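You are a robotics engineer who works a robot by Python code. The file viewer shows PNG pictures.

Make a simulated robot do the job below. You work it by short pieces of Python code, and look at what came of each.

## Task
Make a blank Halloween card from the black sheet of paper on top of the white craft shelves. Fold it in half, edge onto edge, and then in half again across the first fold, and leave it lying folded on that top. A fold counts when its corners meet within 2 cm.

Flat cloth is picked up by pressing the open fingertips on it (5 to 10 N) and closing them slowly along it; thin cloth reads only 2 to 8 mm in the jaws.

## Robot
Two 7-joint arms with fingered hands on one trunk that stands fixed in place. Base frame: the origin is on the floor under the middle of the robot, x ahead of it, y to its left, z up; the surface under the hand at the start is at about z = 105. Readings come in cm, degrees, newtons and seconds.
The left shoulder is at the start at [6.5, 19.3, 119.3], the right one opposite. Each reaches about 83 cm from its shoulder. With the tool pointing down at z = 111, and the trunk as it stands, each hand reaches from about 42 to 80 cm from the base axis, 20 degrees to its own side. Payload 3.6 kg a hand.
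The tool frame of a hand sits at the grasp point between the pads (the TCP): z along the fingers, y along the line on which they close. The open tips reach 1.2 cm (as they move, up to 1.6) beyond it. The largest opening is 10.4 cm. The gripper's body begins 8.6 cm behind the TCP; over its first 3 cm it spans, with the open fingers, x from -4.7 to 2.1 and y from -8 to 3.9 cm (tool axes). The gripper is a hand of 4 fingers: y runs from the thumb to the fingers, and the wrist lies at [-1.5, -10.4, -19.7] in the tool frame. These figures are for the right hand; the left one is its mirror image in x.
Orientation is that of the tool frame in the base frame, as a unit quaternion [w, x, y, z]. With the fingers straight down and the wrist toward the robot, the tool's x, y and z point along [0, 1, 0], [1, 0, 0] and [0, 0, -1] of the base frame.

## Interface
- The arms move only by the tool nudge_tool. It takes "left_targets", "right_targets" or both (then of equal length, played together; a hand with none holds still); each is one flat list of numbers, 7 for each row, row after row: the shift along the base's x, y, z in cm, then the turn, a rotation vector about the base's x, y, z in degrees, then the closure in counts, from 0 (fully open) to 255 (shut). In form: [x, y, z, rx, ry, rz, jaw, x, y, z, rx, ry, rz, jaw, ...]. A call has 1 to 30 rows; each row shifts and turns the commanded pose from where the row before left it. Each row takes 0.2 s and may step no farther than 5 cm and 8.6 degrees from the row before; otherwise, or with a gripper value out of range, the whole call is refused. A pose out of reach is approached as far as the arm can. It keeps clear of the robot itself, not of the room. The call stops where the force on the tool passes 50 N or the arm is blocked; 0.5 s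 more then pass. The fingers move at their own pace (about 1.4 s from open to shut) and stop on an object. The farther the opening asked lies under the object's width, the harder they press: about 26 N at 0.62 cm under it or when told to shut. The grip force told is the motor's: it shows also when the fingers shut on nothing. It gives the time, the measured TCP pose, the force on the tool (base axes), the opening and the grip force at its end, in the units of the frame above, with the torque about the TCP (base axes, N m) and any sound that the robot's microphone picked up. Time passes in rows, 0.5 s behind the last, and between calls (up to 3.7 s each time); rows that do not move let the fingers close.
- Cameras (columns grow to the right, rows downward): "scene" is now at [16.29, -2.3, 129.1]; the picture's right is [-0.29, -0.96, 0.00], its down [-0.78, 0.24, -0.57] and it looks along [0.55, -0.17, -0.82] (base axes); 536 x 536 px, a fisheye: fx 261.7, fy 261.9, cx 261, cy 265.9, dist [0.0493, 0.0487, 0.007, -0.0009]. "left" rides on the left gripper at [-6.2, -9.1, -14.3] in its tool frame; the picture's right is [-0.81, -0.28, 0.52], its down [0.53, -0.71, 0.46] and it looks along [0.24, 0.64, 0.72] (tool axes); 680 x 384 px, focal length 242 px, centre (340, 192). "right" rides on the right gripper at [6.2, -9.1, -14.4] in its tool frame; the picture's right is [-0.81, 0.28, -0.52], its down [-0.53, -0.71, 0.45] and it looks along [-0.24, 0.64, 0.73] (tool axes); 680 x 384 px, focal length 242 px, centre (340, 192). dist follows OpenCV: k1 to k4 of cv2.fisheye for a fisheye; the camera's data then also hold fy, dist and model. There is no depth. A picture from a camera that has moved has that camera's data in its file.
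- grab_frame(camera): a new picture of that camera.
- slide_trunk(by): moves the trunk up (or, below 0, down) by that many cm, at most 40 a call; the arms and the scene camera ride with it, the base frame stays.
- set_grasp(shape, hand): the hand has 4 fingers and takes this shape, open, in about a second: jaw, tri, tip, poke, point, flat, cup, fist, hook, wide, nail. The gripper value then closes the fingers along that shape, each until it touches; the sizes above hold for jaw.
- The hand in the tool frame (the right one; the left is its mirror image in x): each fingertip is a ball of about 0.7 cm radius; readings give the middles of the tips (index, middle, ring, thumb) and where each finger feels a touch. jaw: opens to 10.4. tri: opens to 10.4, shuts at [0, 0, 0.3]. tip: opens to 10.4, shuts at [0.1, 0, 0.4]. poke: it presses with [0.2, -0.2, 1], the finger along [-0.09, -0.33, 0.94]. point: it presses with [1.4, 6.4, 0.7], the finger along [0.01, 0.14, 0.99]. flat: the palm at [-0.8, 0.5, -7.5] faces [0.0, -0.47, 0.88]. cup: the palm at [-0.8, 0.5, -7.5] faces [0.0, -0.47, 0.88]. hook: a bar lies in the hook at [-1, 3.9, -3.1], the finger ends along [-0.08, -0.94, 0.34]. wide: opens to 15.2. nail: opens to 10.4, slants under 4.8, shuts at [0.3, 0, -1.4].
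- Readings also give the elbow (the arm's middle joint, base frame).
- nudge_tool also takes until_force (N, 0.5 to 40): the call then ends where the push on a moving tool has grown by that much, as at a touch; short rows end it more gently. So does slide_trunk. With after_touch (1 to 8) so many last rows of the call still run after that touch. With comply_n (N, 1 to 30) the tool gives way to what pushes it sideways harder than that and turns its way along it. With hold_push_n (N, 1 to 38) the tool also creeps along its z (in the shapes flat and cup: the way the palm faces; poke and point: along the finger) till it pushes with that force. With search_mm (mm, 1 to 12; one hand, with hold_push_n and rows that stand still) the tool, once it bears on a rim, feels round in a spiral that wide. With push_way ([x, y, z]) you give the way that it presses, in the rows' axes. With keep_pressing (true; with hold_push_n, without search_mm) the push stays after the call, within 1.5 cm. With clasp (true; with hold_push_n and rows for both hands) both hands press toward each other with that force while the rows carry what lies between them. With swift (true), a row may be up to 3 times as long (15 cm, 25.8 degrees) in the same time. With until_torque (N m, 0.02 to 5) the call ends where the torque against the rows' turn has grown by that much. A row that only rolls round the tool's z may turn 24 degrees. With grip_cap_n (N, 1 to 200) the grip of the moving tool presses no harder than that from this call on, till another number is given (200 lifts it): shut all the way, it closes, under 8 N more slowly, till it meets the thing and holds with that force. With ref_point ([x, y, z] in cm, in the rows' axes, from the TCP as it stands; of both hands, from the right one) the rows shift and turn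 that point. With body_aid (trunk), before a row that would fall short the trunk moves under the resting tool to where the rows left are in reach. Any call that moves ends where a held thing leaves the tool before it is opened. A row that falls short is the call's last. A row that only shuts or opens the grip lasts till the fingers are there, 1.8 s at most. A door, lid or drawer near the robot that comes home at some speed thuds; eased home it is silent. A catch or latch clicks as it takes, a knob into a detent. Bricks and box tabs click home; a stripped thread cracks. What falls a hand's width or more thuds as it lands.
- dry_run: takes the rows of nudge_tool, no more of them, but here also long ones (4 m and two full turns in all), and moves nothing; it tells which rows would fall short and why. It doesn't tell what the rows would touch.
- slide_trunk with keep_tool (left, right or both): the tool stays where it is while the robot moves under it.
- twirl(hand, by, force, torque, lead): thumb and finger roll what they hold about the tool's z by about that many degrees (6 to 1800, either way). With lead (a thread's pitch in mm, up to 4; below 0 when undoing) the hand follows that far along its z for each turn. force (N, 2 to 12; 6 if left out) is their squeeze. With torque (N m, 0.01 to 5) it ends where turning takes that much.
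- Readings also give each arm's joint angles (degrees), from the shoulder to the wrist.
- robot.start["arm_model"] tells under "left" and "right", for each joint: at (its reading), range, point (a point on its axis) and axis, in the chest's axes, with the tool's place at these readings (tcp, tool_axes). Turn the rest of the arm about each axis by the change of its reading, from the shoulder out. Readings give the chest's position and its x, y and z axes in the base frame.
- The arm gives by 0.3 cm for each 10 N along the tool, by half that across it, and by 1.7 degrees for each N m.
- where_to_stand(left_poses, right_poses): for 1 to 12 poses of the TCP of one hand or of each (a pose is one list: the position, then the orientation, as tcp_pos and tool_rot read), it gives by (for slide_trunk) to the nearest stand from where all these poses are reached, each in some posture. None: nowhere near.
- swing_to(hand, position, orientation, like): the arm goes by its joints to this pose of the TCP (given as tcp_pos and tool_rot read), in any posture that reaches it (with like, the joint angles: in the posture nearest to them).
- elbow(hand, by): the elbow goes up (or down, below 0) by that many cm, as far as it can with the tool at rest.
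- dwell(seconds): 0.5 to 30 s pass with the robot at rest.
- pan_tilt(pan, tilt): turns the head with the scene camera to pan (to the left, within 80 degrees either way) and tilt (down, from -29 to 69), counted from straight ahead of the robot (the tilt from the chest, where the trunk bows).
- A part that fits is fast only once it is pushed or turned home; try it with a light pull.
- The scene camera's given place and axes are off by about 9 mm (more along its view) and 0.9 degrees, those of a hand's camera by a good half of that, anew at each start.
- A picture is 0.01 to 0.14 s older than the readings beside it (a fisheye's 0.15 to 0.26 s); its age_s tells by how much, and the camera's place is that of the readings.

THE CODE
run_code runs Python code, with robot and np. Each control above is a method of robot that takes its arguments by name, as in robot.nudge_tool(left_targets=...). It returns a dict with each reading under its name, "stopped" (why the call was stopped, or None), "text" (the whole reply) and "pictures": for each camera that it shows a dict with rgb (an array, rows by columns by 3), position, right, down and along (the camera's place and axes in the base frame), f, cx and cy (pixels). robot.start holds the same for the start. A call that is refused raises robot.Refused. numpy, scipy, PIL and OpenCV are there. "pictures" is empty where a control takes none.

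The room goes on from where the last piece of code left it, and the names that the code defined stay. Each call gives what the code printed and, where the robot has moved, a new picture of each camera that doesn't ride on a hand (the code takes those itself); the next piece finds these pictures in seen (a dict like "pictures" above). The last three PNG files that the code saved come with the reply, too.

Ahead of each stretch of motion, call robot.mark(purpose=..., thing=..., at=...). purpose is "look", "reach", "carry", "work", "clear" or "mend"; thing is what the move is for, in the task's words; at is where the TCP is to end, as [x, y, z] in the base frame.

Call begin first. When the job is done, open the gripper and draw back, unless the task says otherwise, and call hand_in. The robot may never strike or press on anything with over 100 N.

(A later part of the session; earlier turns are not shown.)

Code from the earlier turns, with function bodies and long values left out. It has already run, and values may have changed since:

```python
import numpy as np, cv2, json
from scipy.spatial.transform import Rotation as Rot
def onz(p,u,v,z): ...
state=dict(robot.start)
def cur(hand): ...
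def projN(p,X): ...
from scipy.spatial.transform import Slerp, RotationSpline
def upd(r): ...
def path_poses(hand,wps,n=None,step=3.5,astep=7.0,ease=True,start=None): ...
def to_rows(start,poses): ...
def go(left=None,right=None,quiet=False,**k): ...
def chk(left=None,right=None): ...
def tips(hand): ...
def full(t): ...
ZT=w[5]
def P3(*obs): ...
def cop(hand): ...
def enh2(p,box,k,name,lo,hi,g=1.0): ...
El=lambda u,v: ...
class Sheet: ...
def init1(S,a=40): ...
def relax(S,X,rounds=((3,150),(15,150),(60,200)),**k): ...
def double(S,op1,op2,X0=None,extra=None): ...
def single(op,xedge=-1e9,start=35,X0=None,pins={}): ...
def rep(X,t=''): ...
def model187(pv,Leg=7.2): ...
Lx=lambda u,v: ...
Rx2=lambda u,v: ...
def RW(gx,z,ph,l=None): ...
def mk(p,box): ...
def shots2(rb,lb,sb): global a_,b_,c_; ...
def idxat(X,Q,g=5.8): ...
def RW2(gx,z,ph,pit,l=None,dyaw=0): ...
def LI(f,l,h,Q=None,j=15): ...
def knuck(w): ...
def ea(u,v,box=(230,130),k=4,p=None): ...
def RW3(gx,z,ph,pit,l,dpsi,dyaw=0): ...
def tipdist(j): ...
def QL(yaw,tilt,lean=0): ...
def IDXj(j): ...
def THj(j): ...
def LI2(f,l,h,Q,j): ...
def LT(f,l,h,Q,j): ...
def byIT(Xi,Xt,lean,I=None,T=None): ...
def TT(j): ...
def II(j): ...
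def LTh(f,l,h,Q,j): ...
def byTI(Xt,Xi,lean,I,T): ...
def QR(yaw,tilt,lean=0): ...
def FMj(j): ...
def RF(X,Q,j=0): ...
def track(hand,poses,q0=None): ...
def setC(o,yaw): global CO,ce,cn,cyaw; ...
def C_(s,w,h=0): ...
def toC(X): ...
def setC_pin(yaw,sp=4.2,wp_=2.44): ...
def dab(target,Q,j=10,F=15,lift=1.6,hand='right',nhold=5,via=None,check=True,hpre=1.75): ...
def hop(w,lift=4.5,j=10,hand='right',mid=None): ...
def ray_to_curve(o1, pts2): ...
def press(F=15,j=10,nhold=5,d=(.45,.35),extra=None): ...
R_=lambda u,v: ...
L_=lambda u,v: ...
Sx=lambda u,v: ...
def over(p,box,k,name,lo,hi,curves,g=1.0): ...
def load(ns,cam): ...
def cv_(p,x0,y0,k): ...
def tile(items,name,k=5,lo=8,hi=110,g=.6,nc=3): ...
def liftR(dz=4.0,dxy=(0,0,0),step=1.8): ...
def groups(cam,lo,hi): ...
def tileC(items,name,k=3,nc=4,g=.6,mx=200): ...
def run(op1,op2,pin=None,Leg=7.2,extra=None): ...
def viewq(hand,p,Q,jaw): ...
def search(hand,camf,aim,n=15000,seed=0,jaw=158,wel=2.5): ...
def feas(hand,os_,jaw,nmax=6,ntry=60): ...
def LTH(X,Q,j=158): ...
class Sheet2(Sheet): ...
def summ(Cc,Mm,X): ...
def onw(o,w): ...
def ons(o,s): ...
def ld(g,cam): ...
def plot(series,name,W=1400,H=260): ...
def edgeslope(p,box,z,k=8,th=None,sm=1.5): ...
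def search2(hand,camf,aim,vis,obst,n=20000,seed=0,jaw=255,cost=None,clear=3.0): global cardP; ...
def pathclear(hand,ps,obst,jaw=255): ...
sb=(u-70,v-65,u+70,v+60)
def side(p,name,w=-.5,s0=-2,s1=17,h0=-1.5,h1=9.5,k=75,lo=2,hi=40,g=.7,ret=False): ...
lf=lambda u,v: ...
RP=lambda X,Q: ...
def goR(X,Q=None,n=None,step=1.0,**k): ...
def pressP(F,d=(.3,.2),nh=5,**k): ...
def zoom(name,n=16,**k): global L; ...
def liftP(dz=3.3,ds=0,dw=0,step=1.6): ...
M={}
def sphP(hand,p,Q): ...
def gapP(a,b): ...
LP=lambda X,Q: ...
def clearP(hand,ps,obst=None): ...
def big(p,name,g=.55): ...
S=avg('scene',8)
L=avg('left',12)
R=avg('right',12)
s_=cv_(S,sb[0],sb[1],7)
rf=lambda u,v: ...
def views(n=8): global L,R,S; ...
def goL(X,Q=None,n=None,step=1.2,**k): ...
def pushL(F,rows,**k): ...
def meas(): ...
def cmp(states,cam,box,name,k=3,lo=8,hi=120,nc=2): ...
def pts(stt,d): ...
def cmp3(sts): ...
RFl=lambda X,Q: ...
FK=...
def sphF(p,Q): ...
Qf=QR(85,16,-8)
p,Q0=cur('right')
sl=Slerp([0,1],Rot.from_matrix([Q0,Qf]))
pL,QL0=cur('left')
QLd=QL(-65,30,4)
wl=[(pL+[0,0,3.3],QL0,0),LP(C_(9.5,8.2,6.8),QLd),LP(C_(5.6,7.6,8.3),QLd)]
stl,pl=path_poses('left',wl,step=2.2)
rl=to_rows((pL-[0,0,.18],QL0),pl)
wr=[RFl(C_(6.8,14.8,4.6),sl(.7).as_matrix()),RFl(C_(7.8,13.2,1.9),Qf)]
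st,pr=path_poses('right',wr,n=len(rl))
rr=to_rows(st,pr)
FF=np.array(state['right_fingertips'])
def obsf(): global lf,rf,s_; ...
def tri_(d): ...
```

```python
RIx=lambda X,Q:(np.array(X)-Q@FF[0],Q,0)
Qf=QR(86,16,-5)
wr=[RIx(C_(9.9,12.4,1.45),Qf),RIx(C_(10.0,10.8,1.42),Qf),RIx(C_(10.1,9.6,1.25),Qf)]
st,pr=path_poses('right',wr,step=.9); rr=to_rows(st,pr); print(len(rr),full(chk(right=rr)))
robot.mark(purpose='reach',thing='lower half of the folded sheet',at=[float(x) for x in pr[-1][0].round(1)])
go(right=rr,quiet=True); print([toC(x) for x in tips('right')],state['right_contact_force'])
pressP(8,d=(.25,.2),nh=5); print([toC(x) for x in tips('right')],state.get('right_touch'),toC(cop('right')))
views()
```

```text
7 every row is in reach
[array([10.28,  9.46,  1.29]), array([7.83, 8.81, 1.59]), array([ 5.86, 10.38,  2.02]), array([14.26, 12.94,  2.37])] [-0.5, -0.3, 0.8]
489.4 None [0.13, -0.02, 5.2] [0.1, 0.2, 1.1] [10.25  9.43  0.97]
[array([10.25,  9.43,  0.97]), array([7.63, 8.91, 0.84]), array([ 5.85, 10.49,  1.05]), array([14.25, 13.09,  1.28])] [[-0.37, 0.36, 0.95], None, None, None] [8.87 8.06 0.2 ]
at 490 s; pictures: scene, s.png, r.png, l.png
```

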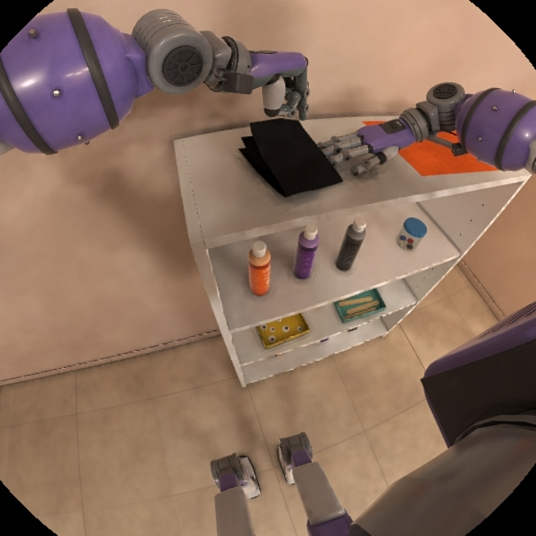

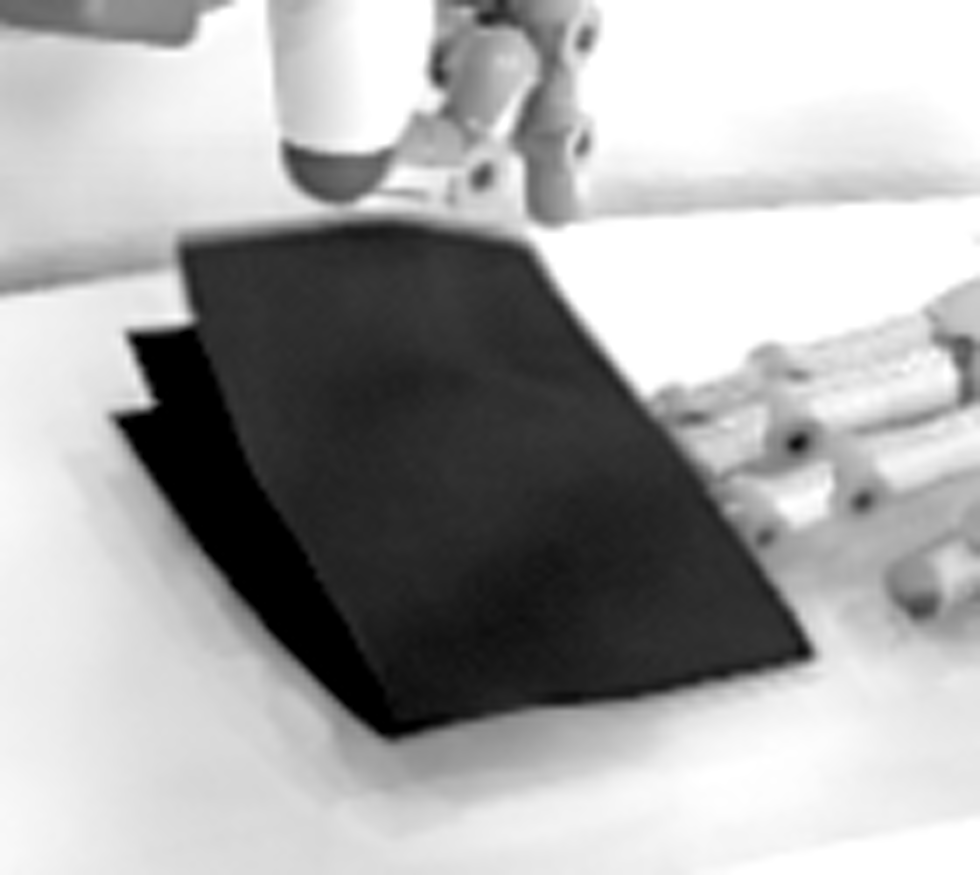

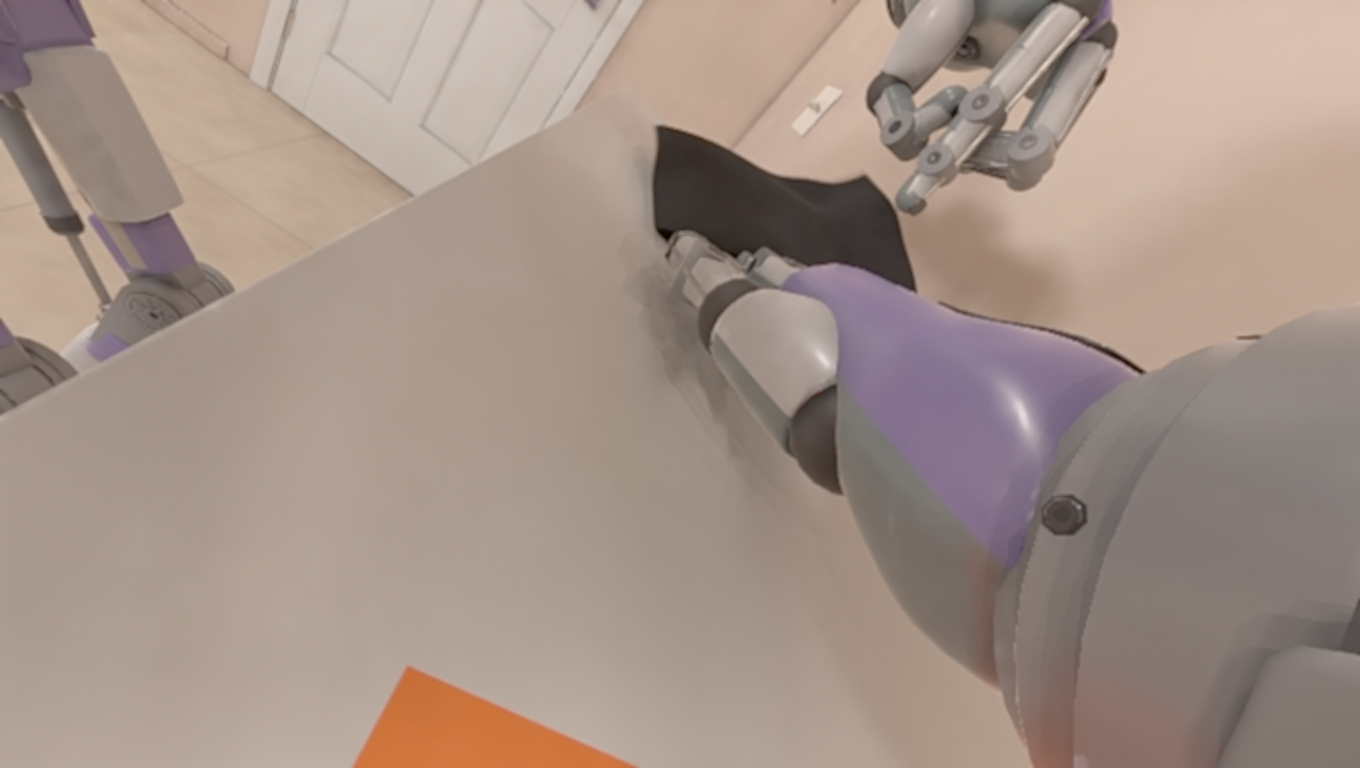

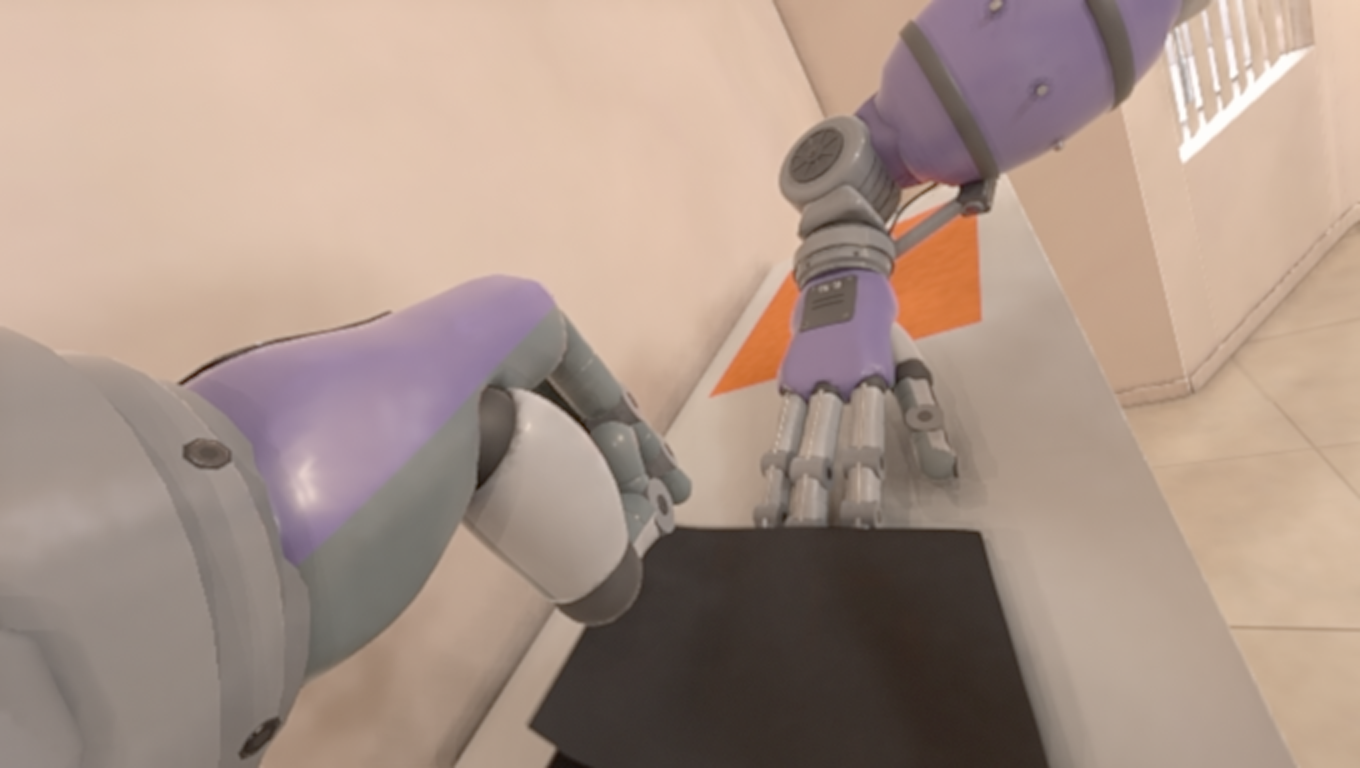

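```python
r=upd(robot.dwell(seconds=.5)); print(state['right_mean force'],[toC(x) for x in tips('right')],state.get('right_touch'))
views(6); obsf()
tri_({'apex':(s_(816,657),lf(982,531)),'nose':(s_(390,740),rf(656,126)),'c4':(s_(177,240),lf(528,725),rf(864,175)),'tfr':(s_(528,245),lf(676,527))})
for nm,uv in (('c1',(108,415)),('c2',(125,332))): print(nm,[(toC(onz(*s_(*uv),ZT+h)),np.linalg.norm(onz(*s_(*uv),ZT+h)-M['nose']).round(1)) for h in (0.5,1,1.5,2,2.5,3,3.5)])
```

```text
[-0.7, 0.64, 8.62] [array([10.12,  9.32,  0.89]), array([7.64, 8.92, 0.84]), array([ 5.74, 10.38,  1.38]), array([14.13, 13.  ,  1.6 ])] [[-0.37, 0.36, 0.95], None, None, None]
apex [ 44.58 -24.68 105.17] [14.72  9.67  0.4 ] [0.08, 0.08]
nose [ 42.54 -13.39 106.42] [14.77 -1.8   1.65] [0.21, 0.21]
c4 [ 53.92 -12.32 112.63] [ 3.38 -0.88  7.85] [0.1, 0.28, 0.2]
tfr [ 54.76 -21.2  110.88] [4.09 8.01 6.11] [0.11, 0.11]
c1 [(array([-2.33, -0.35,  0.5 ]), np.float64(17.2)), (array([-1.48, -0.7 ,  1.  ]), np.float64(16.3)), (array([-0.63, -1.05,  1.5 ]), np.float64(15.4)), (array([ 0.22, -1.4 ,  2.  ]), np.float64(14.6)), (array([ 1.07, -1.75,  2.5 ]), np.float64(13.7)), (array([ 1.92, -2.1 ,  3.  ]), np.float64(12.9)), (array([ 2.76, -2.45,  3.5 ]), np.float64(12.2))]
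c2 [(array([-6.63,  2.11,  0.5 ]), np.float64(21.8)), (array([-5.69,  1.71,  1.  ]), np.float64(20.8)), (array([-4.76,  1.31,  1.5 ]), np.float64(19.8)), (array([-3.82,  0.91,  2.  ]), np.float64(18.8)), (array([-2.88,  0.51,  2.5 ]), np.float64(17.8)), (array([-1.94,  0.11,  3.  ]), np.float64(16.9)), (array([-1.01, -0.29,  3.5 ]), np.float64(16.0))]
at 492 s; pictures: scene, s.png, r.png, l.png
```

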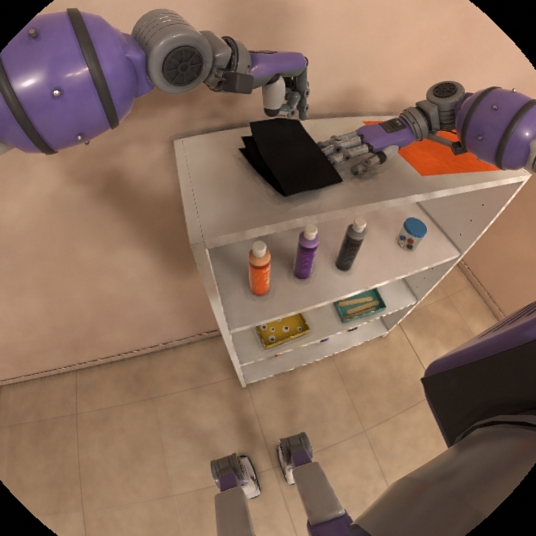

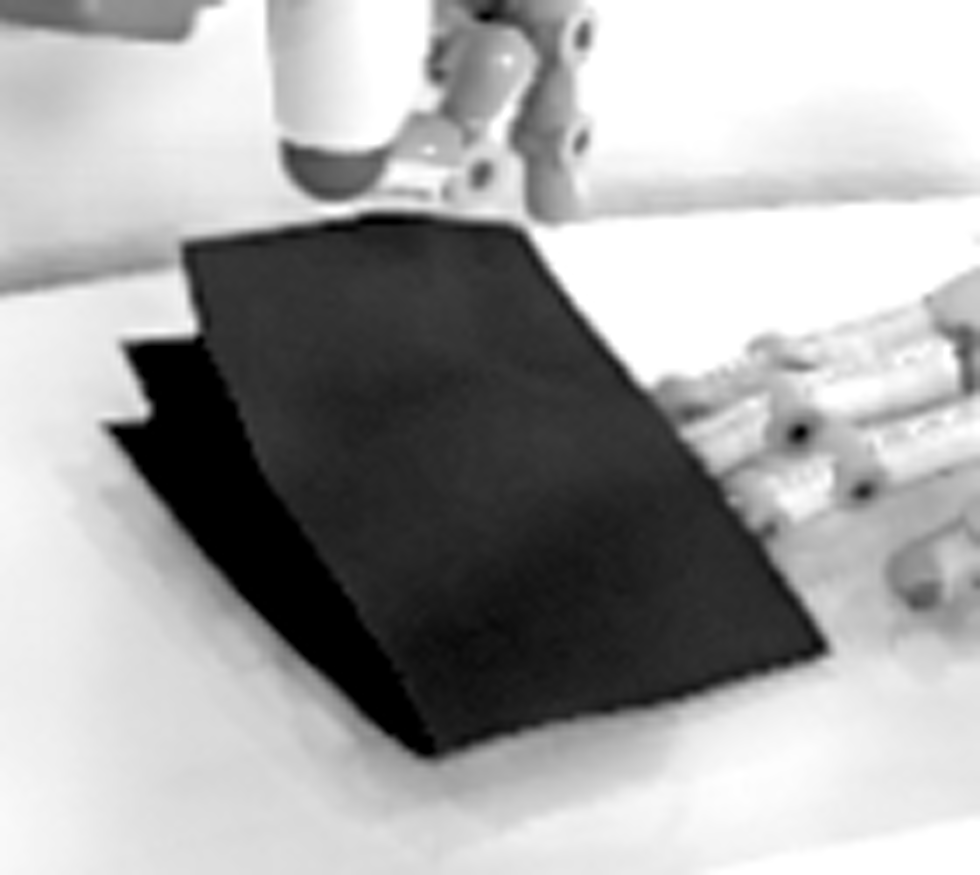

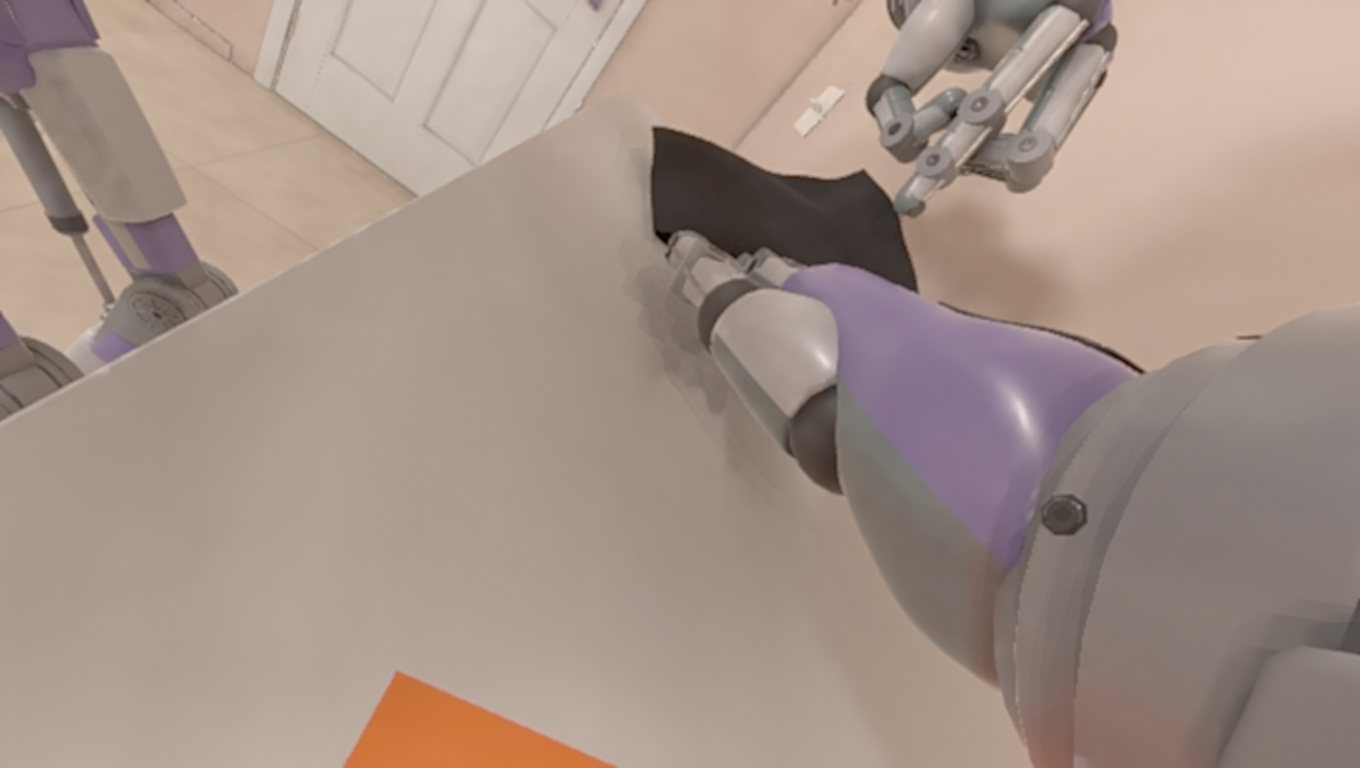

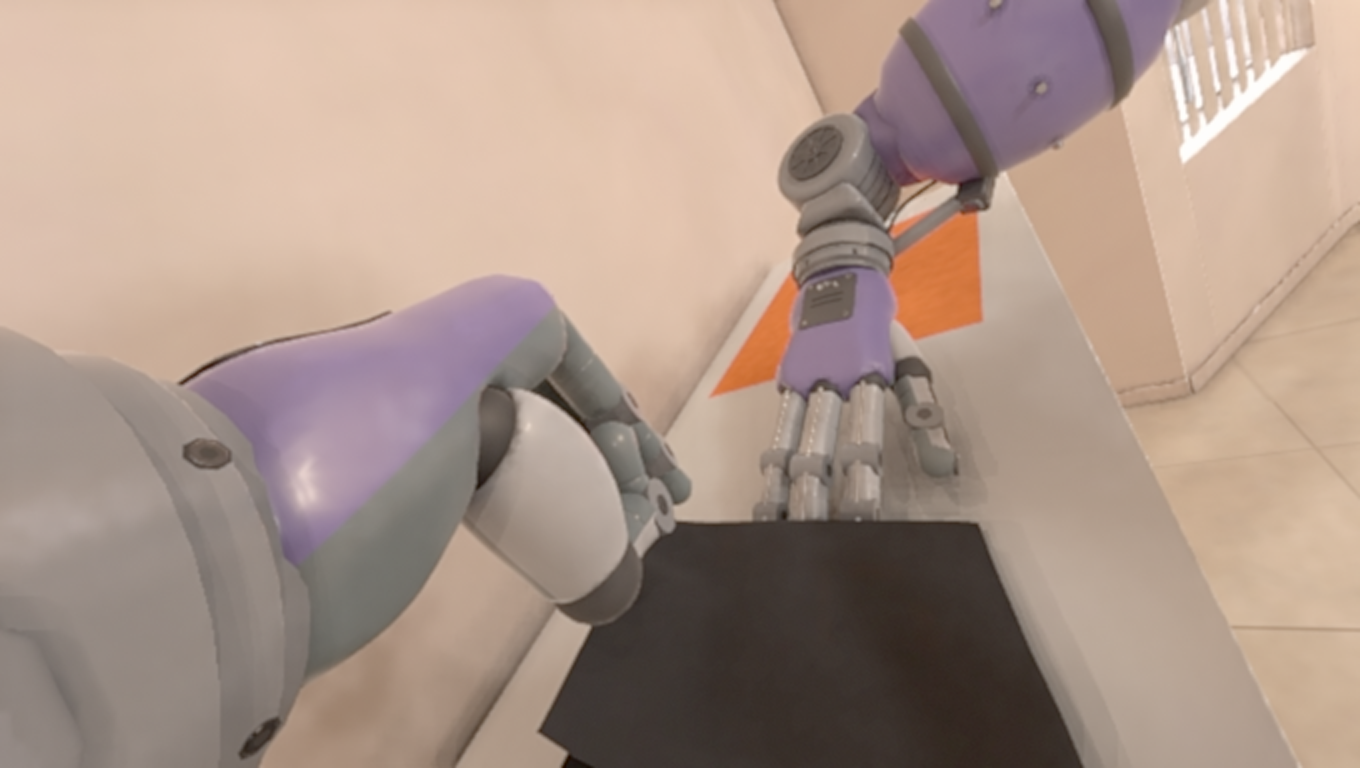

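```python
views(10); obsf()
T_=tips('right'); print([toC(x) for x in T_])
over(R,(310,50,470,160),8,'r.png',5,140,[('red',T_[:3]),('blue',[[x[0],x[1],ZT] for x in T_[:3]])],.6)
over(S,(285,125,375,200),11,'a.png',10,200,[('red',T_[:3]),('blue',[[x[0],x[1],ZT] for x in T_[:3]])],.6)
```

```text
[array([10.12,  9.32,  0.89]), array([7.64, 8.92, 0.84]), array([ 5.74, 10.38,  1.38]), array([14.13, 13.  ,  1.6 ])]
at 492 s; pictures: l.png, r.png, a.png
```

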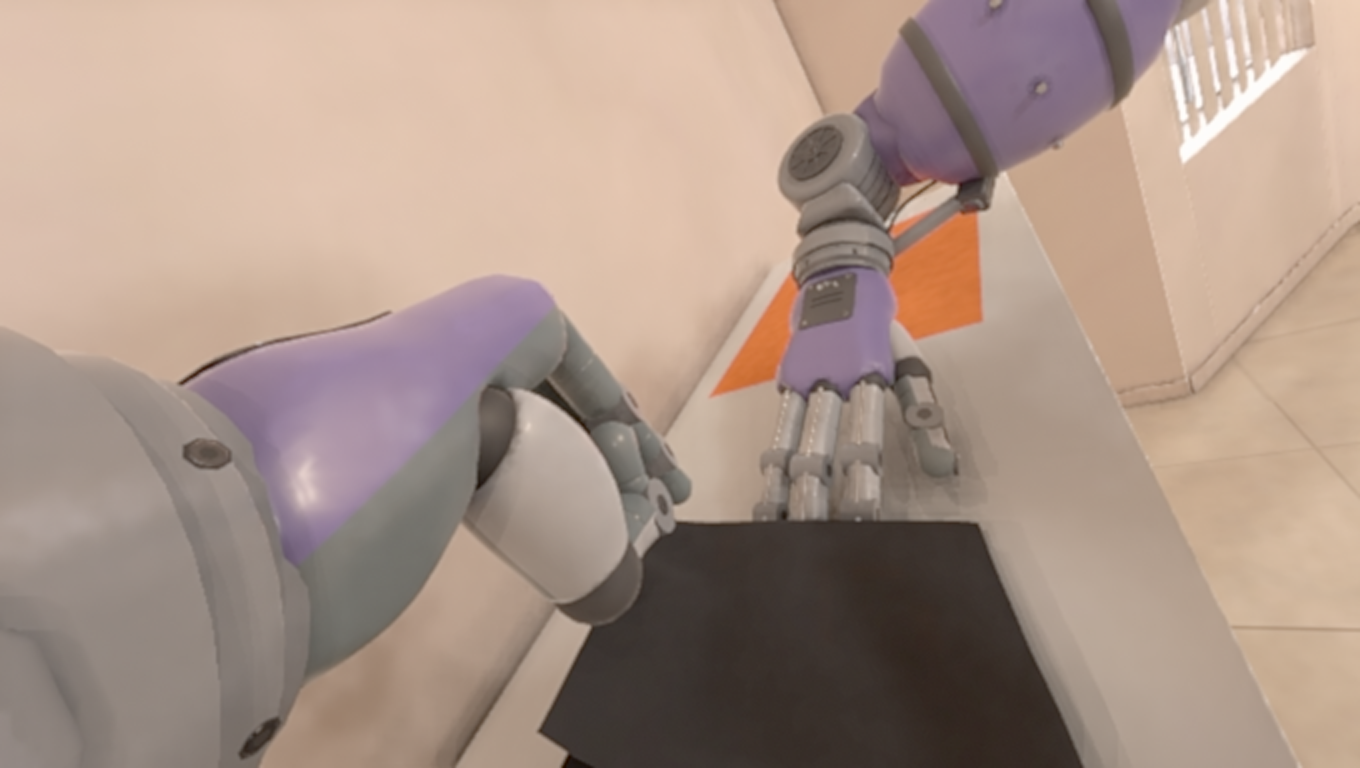

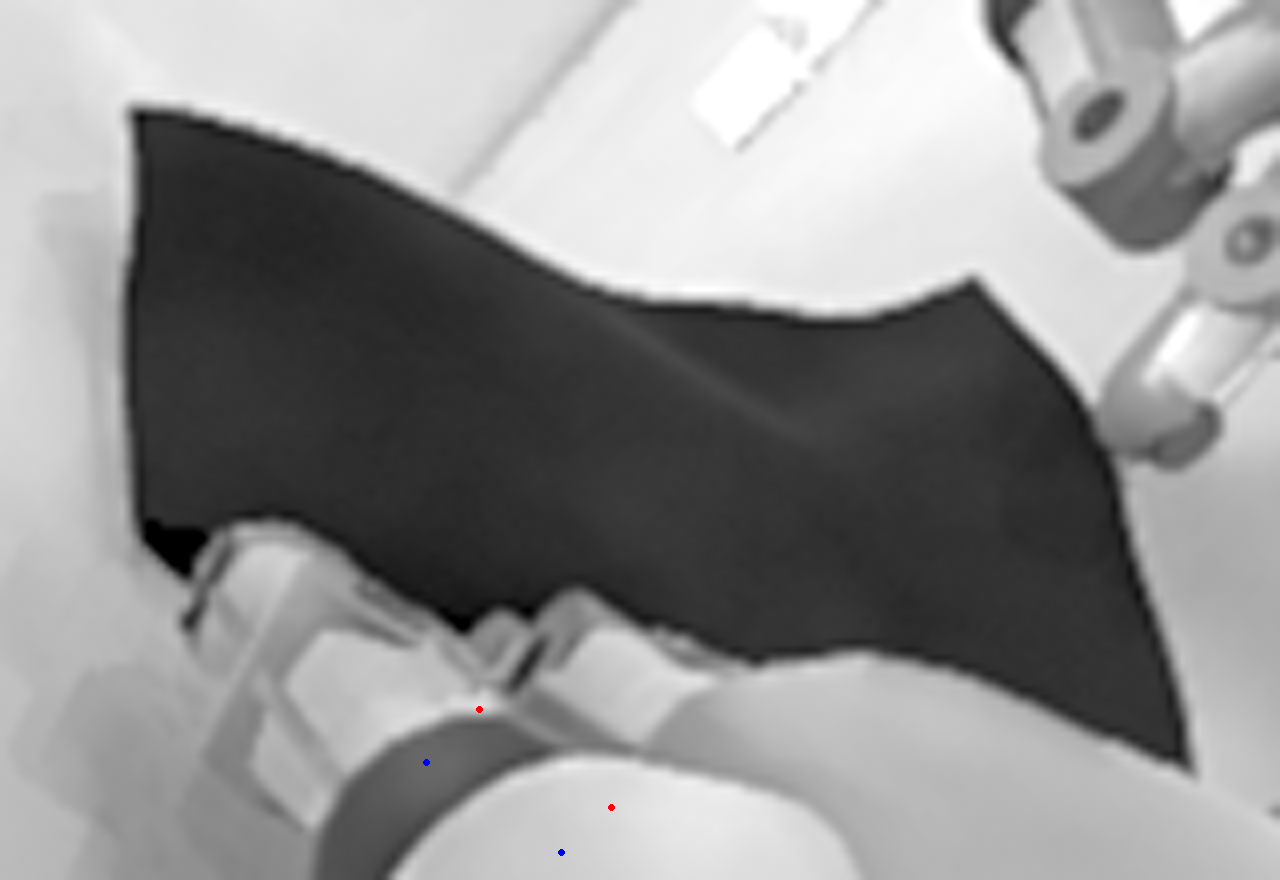

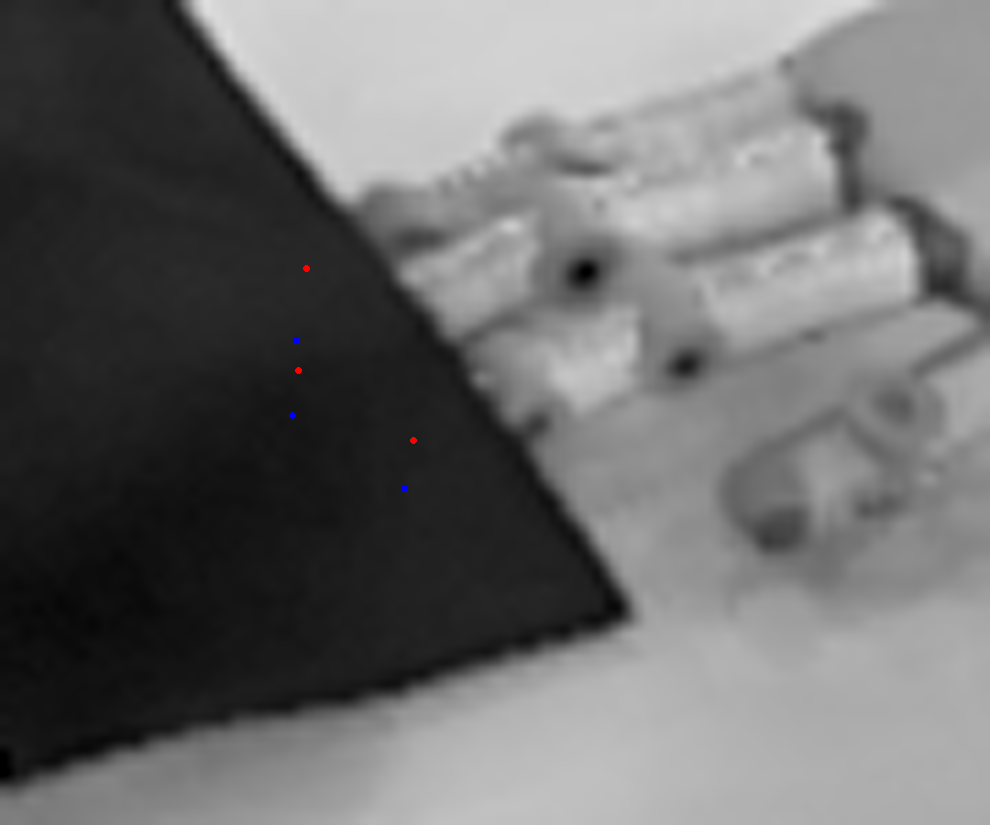

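```python
s11=cv_(S,285,125,11); r8=cv_(R,310,50,8)
tri_({'apex':(s11(634,615),lf(979,523),r8(141,537)),'nose':(s_(432,758),r8(129,104)),'c4':(s_(183,243),lf(538,734),r8(973,275))})
for nm,uv in (('c1',(102,427)),('c2',(118,344))): print(nm,[(toC(onz(*s_(*uv),ZT+h)),np.linalg.norm(onz(*s_(*uv),ZT+h)-M['nose']).round(1)) for h in (1,1.5,2,3,3.5,4)])
for h in (4,4.5,5,5.5,6): X=onz(*s_(526,228),ZT+h); print('tfr',toC(X),np.linalg.norm(X-M['apex']).round(1),projN(L,X)*2,projN(R,X)*2)
for h in (6,6.5,7,7.5): X=onz(*s_(385,212),ZT+h); print('mid',toC(X),(projN(R,X)-[310,50])*8)
```

```text
apex [ 44.68 -25.14 105.15] [14.7  10.13  0.38] [0.07, 0.06, 0.04]
nose [ 42.22 -14.11 106.26] [15.21 -1.15  1.49] [0.02, 0.02]
c4 [ 53.48 -12.29 112.71] [ 3.8  -0.99  7.93] [0.12, 0.15, 0.07]
c1 [(array([-0.97, -1.1 ,  1.  ]), np.float64(16.2)), (array([-0.13, -1.44,  1.5 ]), np.float64(15.3)), (array([ 0.71, -1.79,  2.  ]), np.float64(14.5)), (array([ 2.38, -2.47,  3.  ]), np.float64(13.0)), (array([ 3.22, -2.81,  3.5 ]), np.float64(12.3)), (array([ 4.06, -3.15,  4.  ]), np.float64(11.6))]
c2 [(array([-5.11,  1.23,  1.  ]), np.float64(20.5)), (array([-4.18,  0.84,  1.5 ]), np.float64(19.5)), (array([-3.26,  0.45,  2.  ]), np.float64(18.5)), (array([-1.41, -0.33,  3.  ]), np.float64(16.7)), (array([-0.48, -0.72,  3.5 ]), np.float64(15.8)), (array([ 0.44, -1.11,  4.  ]), np.float64(15.0))]
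tfr [-0.99 11.68  4.  ] 16.2 [637.13 521.78] [943.79 378.19]
tfr [-0.03 10.98  4.5 ] 15.3 [641.87 520.8 ] [936.72 354.36]
tfr [ 0.93 10.28  5.  ] 14.5 [647.07 519.72] [929.54 330.16]
tfr [1.89 9.58 5.5 ] 13.8 [652.79 518.54] [922.25 305.6 ]
tfr [2.85 8.89 6.  ] 13.2 [659.14 517.23] [914.84 280.65]
mid [0.54 6.22 6.  ] [1181.18  715.58]
mid [1.56 5.59 6.5 ] [1154.48  625.85]
mid [2.59 4.97 7.  ] [1127.24  534.3 ]
mid [3.61 4.34 7.5 ] [1099.45  440.89]
at 492 s; pictures: none, as the robot has not moved
```

```python
setC(C_(0,-1.5),11.3); print([toC(x) for x in tips('right')],toC(tips('left')[0]))
wl=[LP(C_(4.8,7.7,6.7),QLd),LP(C_(4.1,7.4,4.3),QLd),LP(C_(3.9,7.3,2.4),QLd),LP(C_(3.9,7.3,1.5),QLd)]
stl,pl=path_poses('left',wl,step=1.3); rl=to_rows(stl,pl); print(len(rl),full(chk(left=rl+[list(ce*2.8)+[0,0,0,0]])))
robot.mark(purpose='work',thing='top half of the folded sheet',at=[float(x) for x in LP(C_(1.3,7.3,1.0),QLd)[0].round(1)])
go(left=rl,quiet=True); print(toC(tips('left')[0]),state['left_contact_force'])
pushL(4,[[0,0,-.25],[0,0,-.15]]+[[0,0,0]]*3); print([toC(x) for x in tips('right')])
views(); big5=(S,L,R)
```

```text
[array([10.36, 10.58,  0.89]), array([ 7.88, 10.25,  0.84]), array([ 6.01, 11.75,  1.38]), array([14.46, 14.18,  1.6 ])] [5.98 8.7  8.43]
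9 every row is in reach
[4.   7.18 1.44] [0.3, -0.7, 1.0]
495.5 None FL [-1.4, -0.2, 3.8] FR [0.1, 0.6, 6.7] L [4.1  7.5  0.95] R [10.29 10.72  0.87]
[array([10.29, 10.72,  0.87]), array([ 7.87, 10.32,  0.91]), array([ 5.97, 11.82,  1.28]), array([14.43, 14.21,  1.51])]
at 496 s; pictures: scene, s.png, r.png, l.png
```

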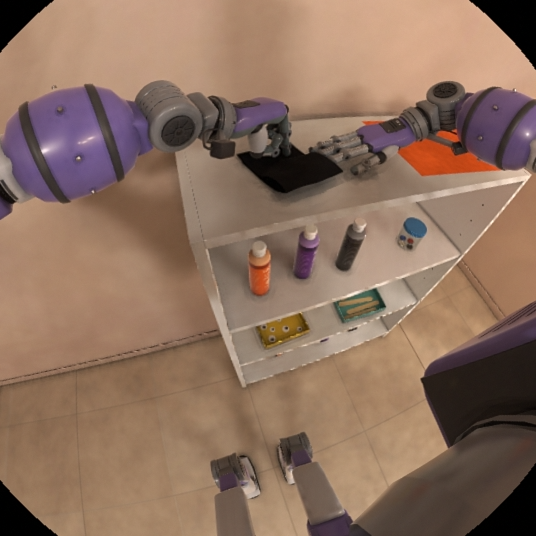

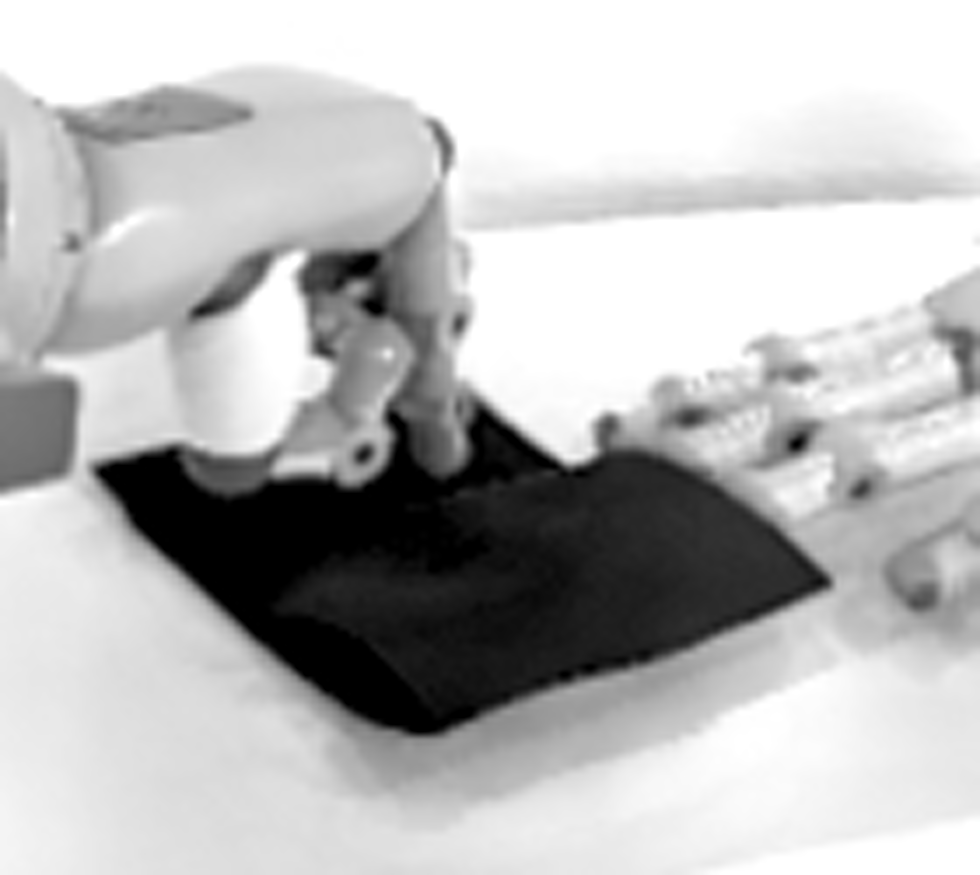

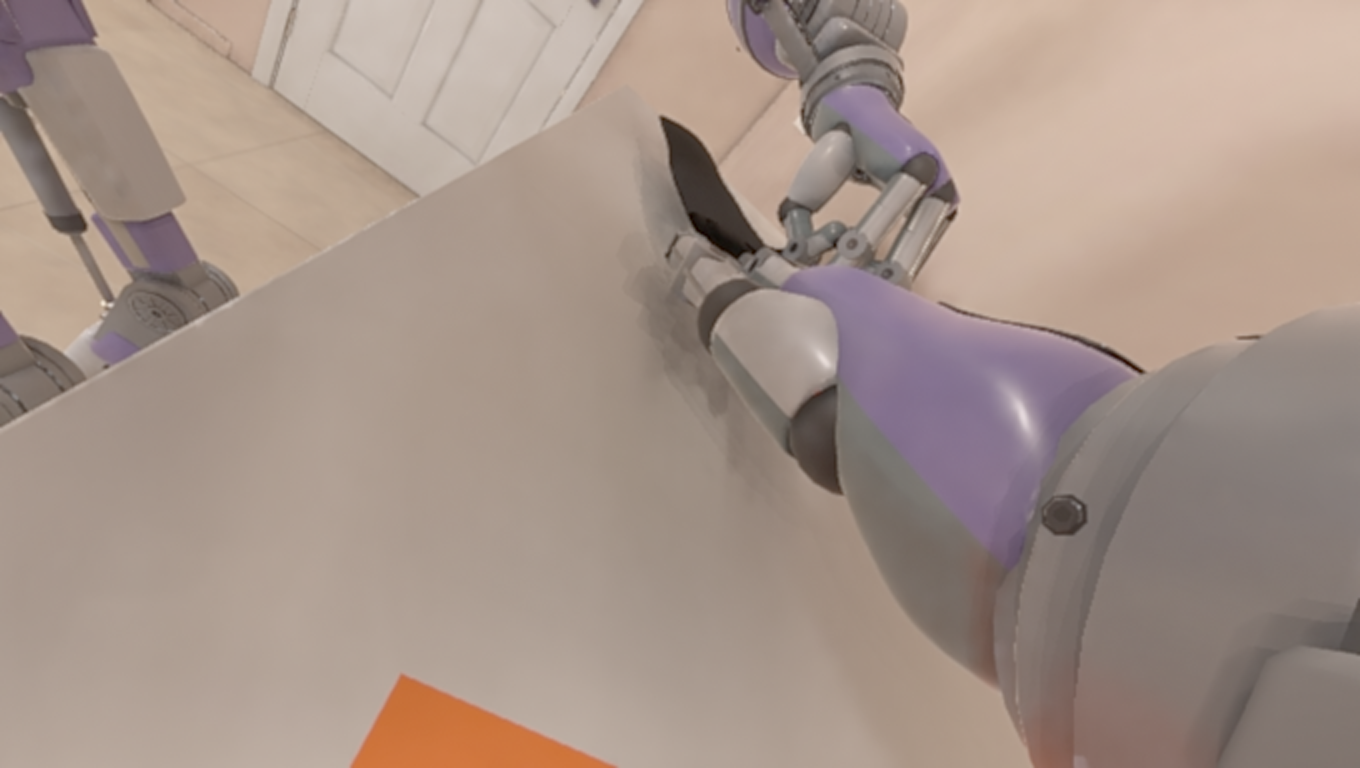

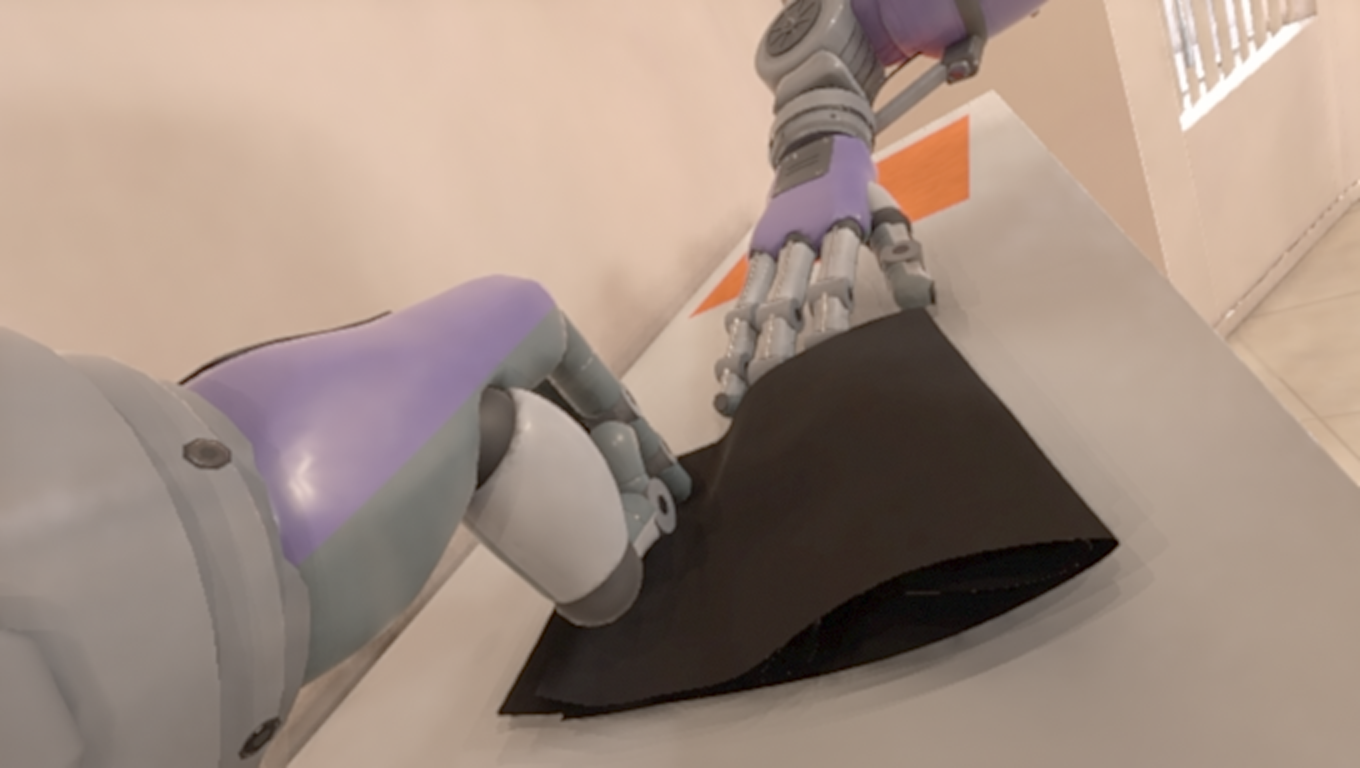

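```python
pushL(4,[ce*x for x in (.2,.35,.4,.35)]+[[0,0,0]]*2); print([toC(x) for x in tips('right')],state['left_mean force'],state['right_mean force'])
views(); big6=(S,L,R)
LB,RB,SB=(230,140,580,384),(310,40,480,170),(228,130,360,205)
def cmp3(sts): cmp(sts,'L',LB,'l.png',lo=2,hi=90,k=2); cmp(sts,'R',RB,'r.png',k=4,lo=4); cmp(sts,'S',SB,'s.png',k=5)
cmp3([big5,big6])
```

```text
497.2 None FL [-1.5, -1.4, 3.5] FR [1.0, -0.7, 7.6] L [3.04 7.29 1.05] R [10.26 10.79  0.86]
[array([10.26, 10.79,  0.86]), array([ 7.74, 10.24,  0.84]), array([ 5.94, 11.85,  1.32]), array([14.41, 14.23,  1.54])] [-2.01, -0.45, 4.31] [1.12, 0.01, 7.51]
at 497 s; pictures: scene, l.png, r.png, s.png
```

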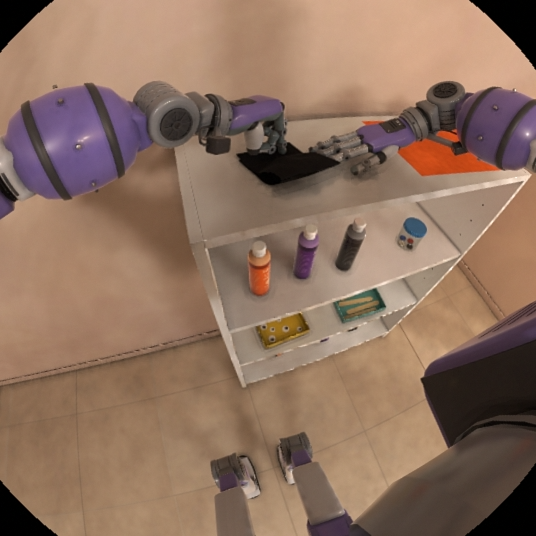

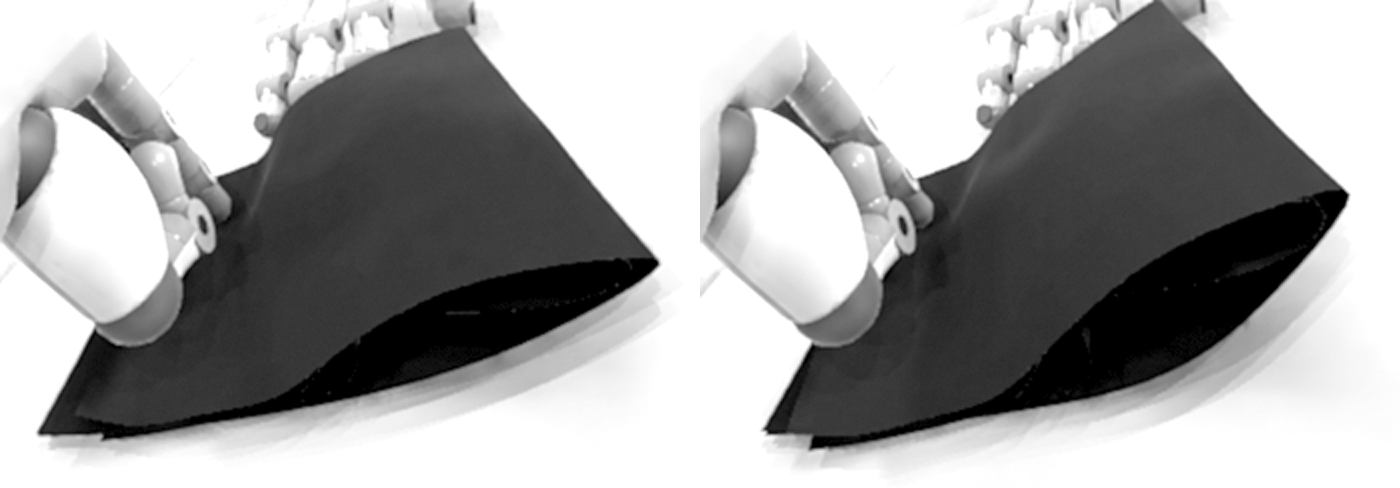

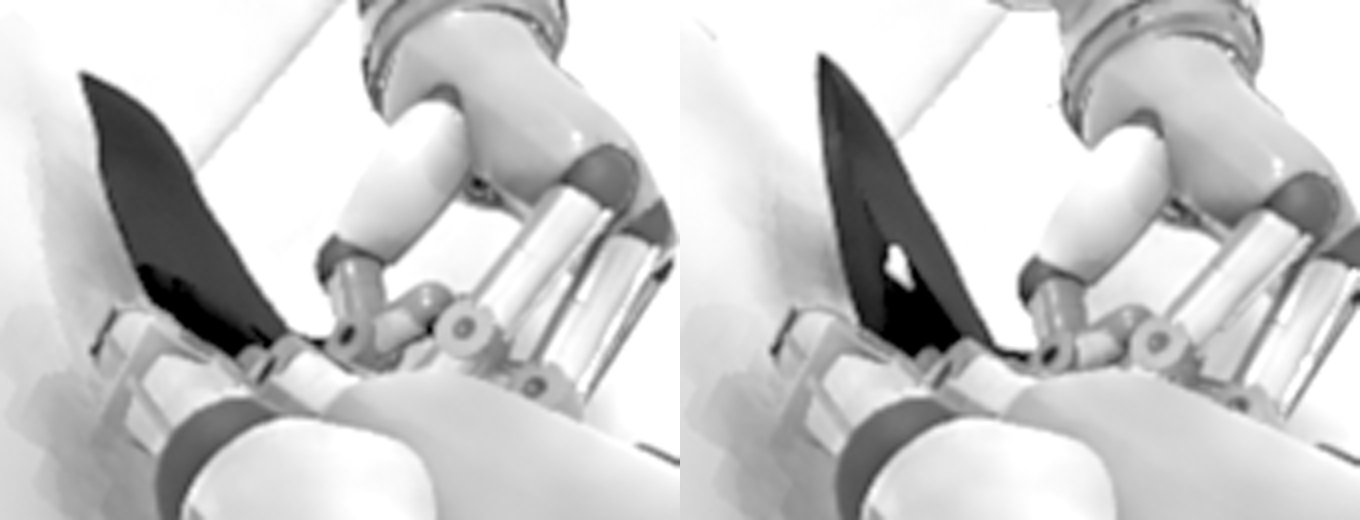

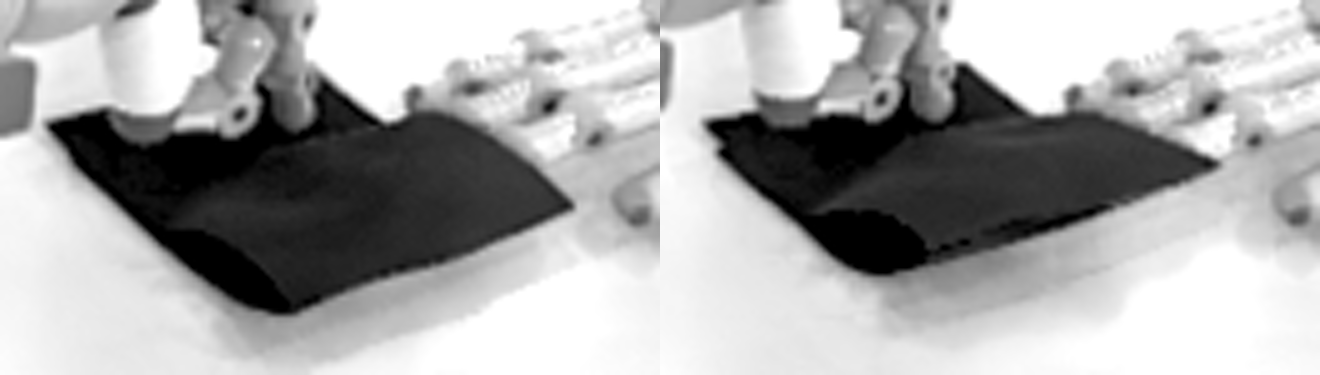

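```python
def pts(stt,d,hs=(0.2,1)):
    S_,L_,R_=stt; o={'S':lambda u,v:(S_,SB[0]+(u+.5)/5-.5,SB[1]+(v+.5)/5-.5),'L':lambda u,v:(L_,LB[0]+(u+.5)/2-.5,LB[1]+(v+.5)/2-.5),'R':lambda u,v:(R_,RB[0]+(u+.5)/4-.5,RB[1]+(v+.5)/4-.5)}; out={}
    for nm,obs in d.items():
        ob=[o[c](u,v) for c,u,v in obs]
        if len(ob)>1: X,e=P3(*ob); print(nm,toC(X),e); out[nm]=X
        else: print(nm,[toC(onz(*ob[0],ZT+h)) for h in hs])
    return out
pts(big5,{'c1':[('L',37,433),('S',46,123)],'c3':[('L',101,440)],'c4':[('L',75,414)],'nose':[('L',659,263),('R',80,72)],'apex':[('L',463,28),('S',575,206)]})
pts(big6,{'c1':[('L',763-700,431),('S',701-660,121)],'c3':[('L',810-700,450),('S',716-660,152)],'c4':[('L',785-700,425)],'nose':[('L',1350-700,195),('R',822-680,52)],'apex':[('L',1158-700,0),('S',1221-660,163)]})
enh2(big6[1],(245,300,380,380),10,'a.png',2,60,.6)
```

```text
c1 [-6.01  2.19 -3.25] [0.05, 0.05]
c3 [array([ 2.11, -0.46,  0.2 ]), array([ 3.08, -0.94,  1.  ])]
c4 [array([0.54, 0.36, 0.2 ]), array([ 1.63, -0.19,  1.  ])]
nose [15.14  0.06  2.28] [0.02, 0.02]
apex [14.38 11.42  1.91] [0.04, 0.04]
c1 [-1.42  0.1  -0.21] [0.01, 0.01]
c3 [ 0.95 -0.5  -0.17] [0.07, 0.07]
c4 [array([-0.01, -0.06,  0.2 ]), array([ 1.04, -0.59,  1.  ])]
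nose [14.01 -0.12  3.66] [0.01, 0.01]
apex [13.39 11.42  2.96] [0.06, 0.06]
at 497 s; pictures: a.png
```

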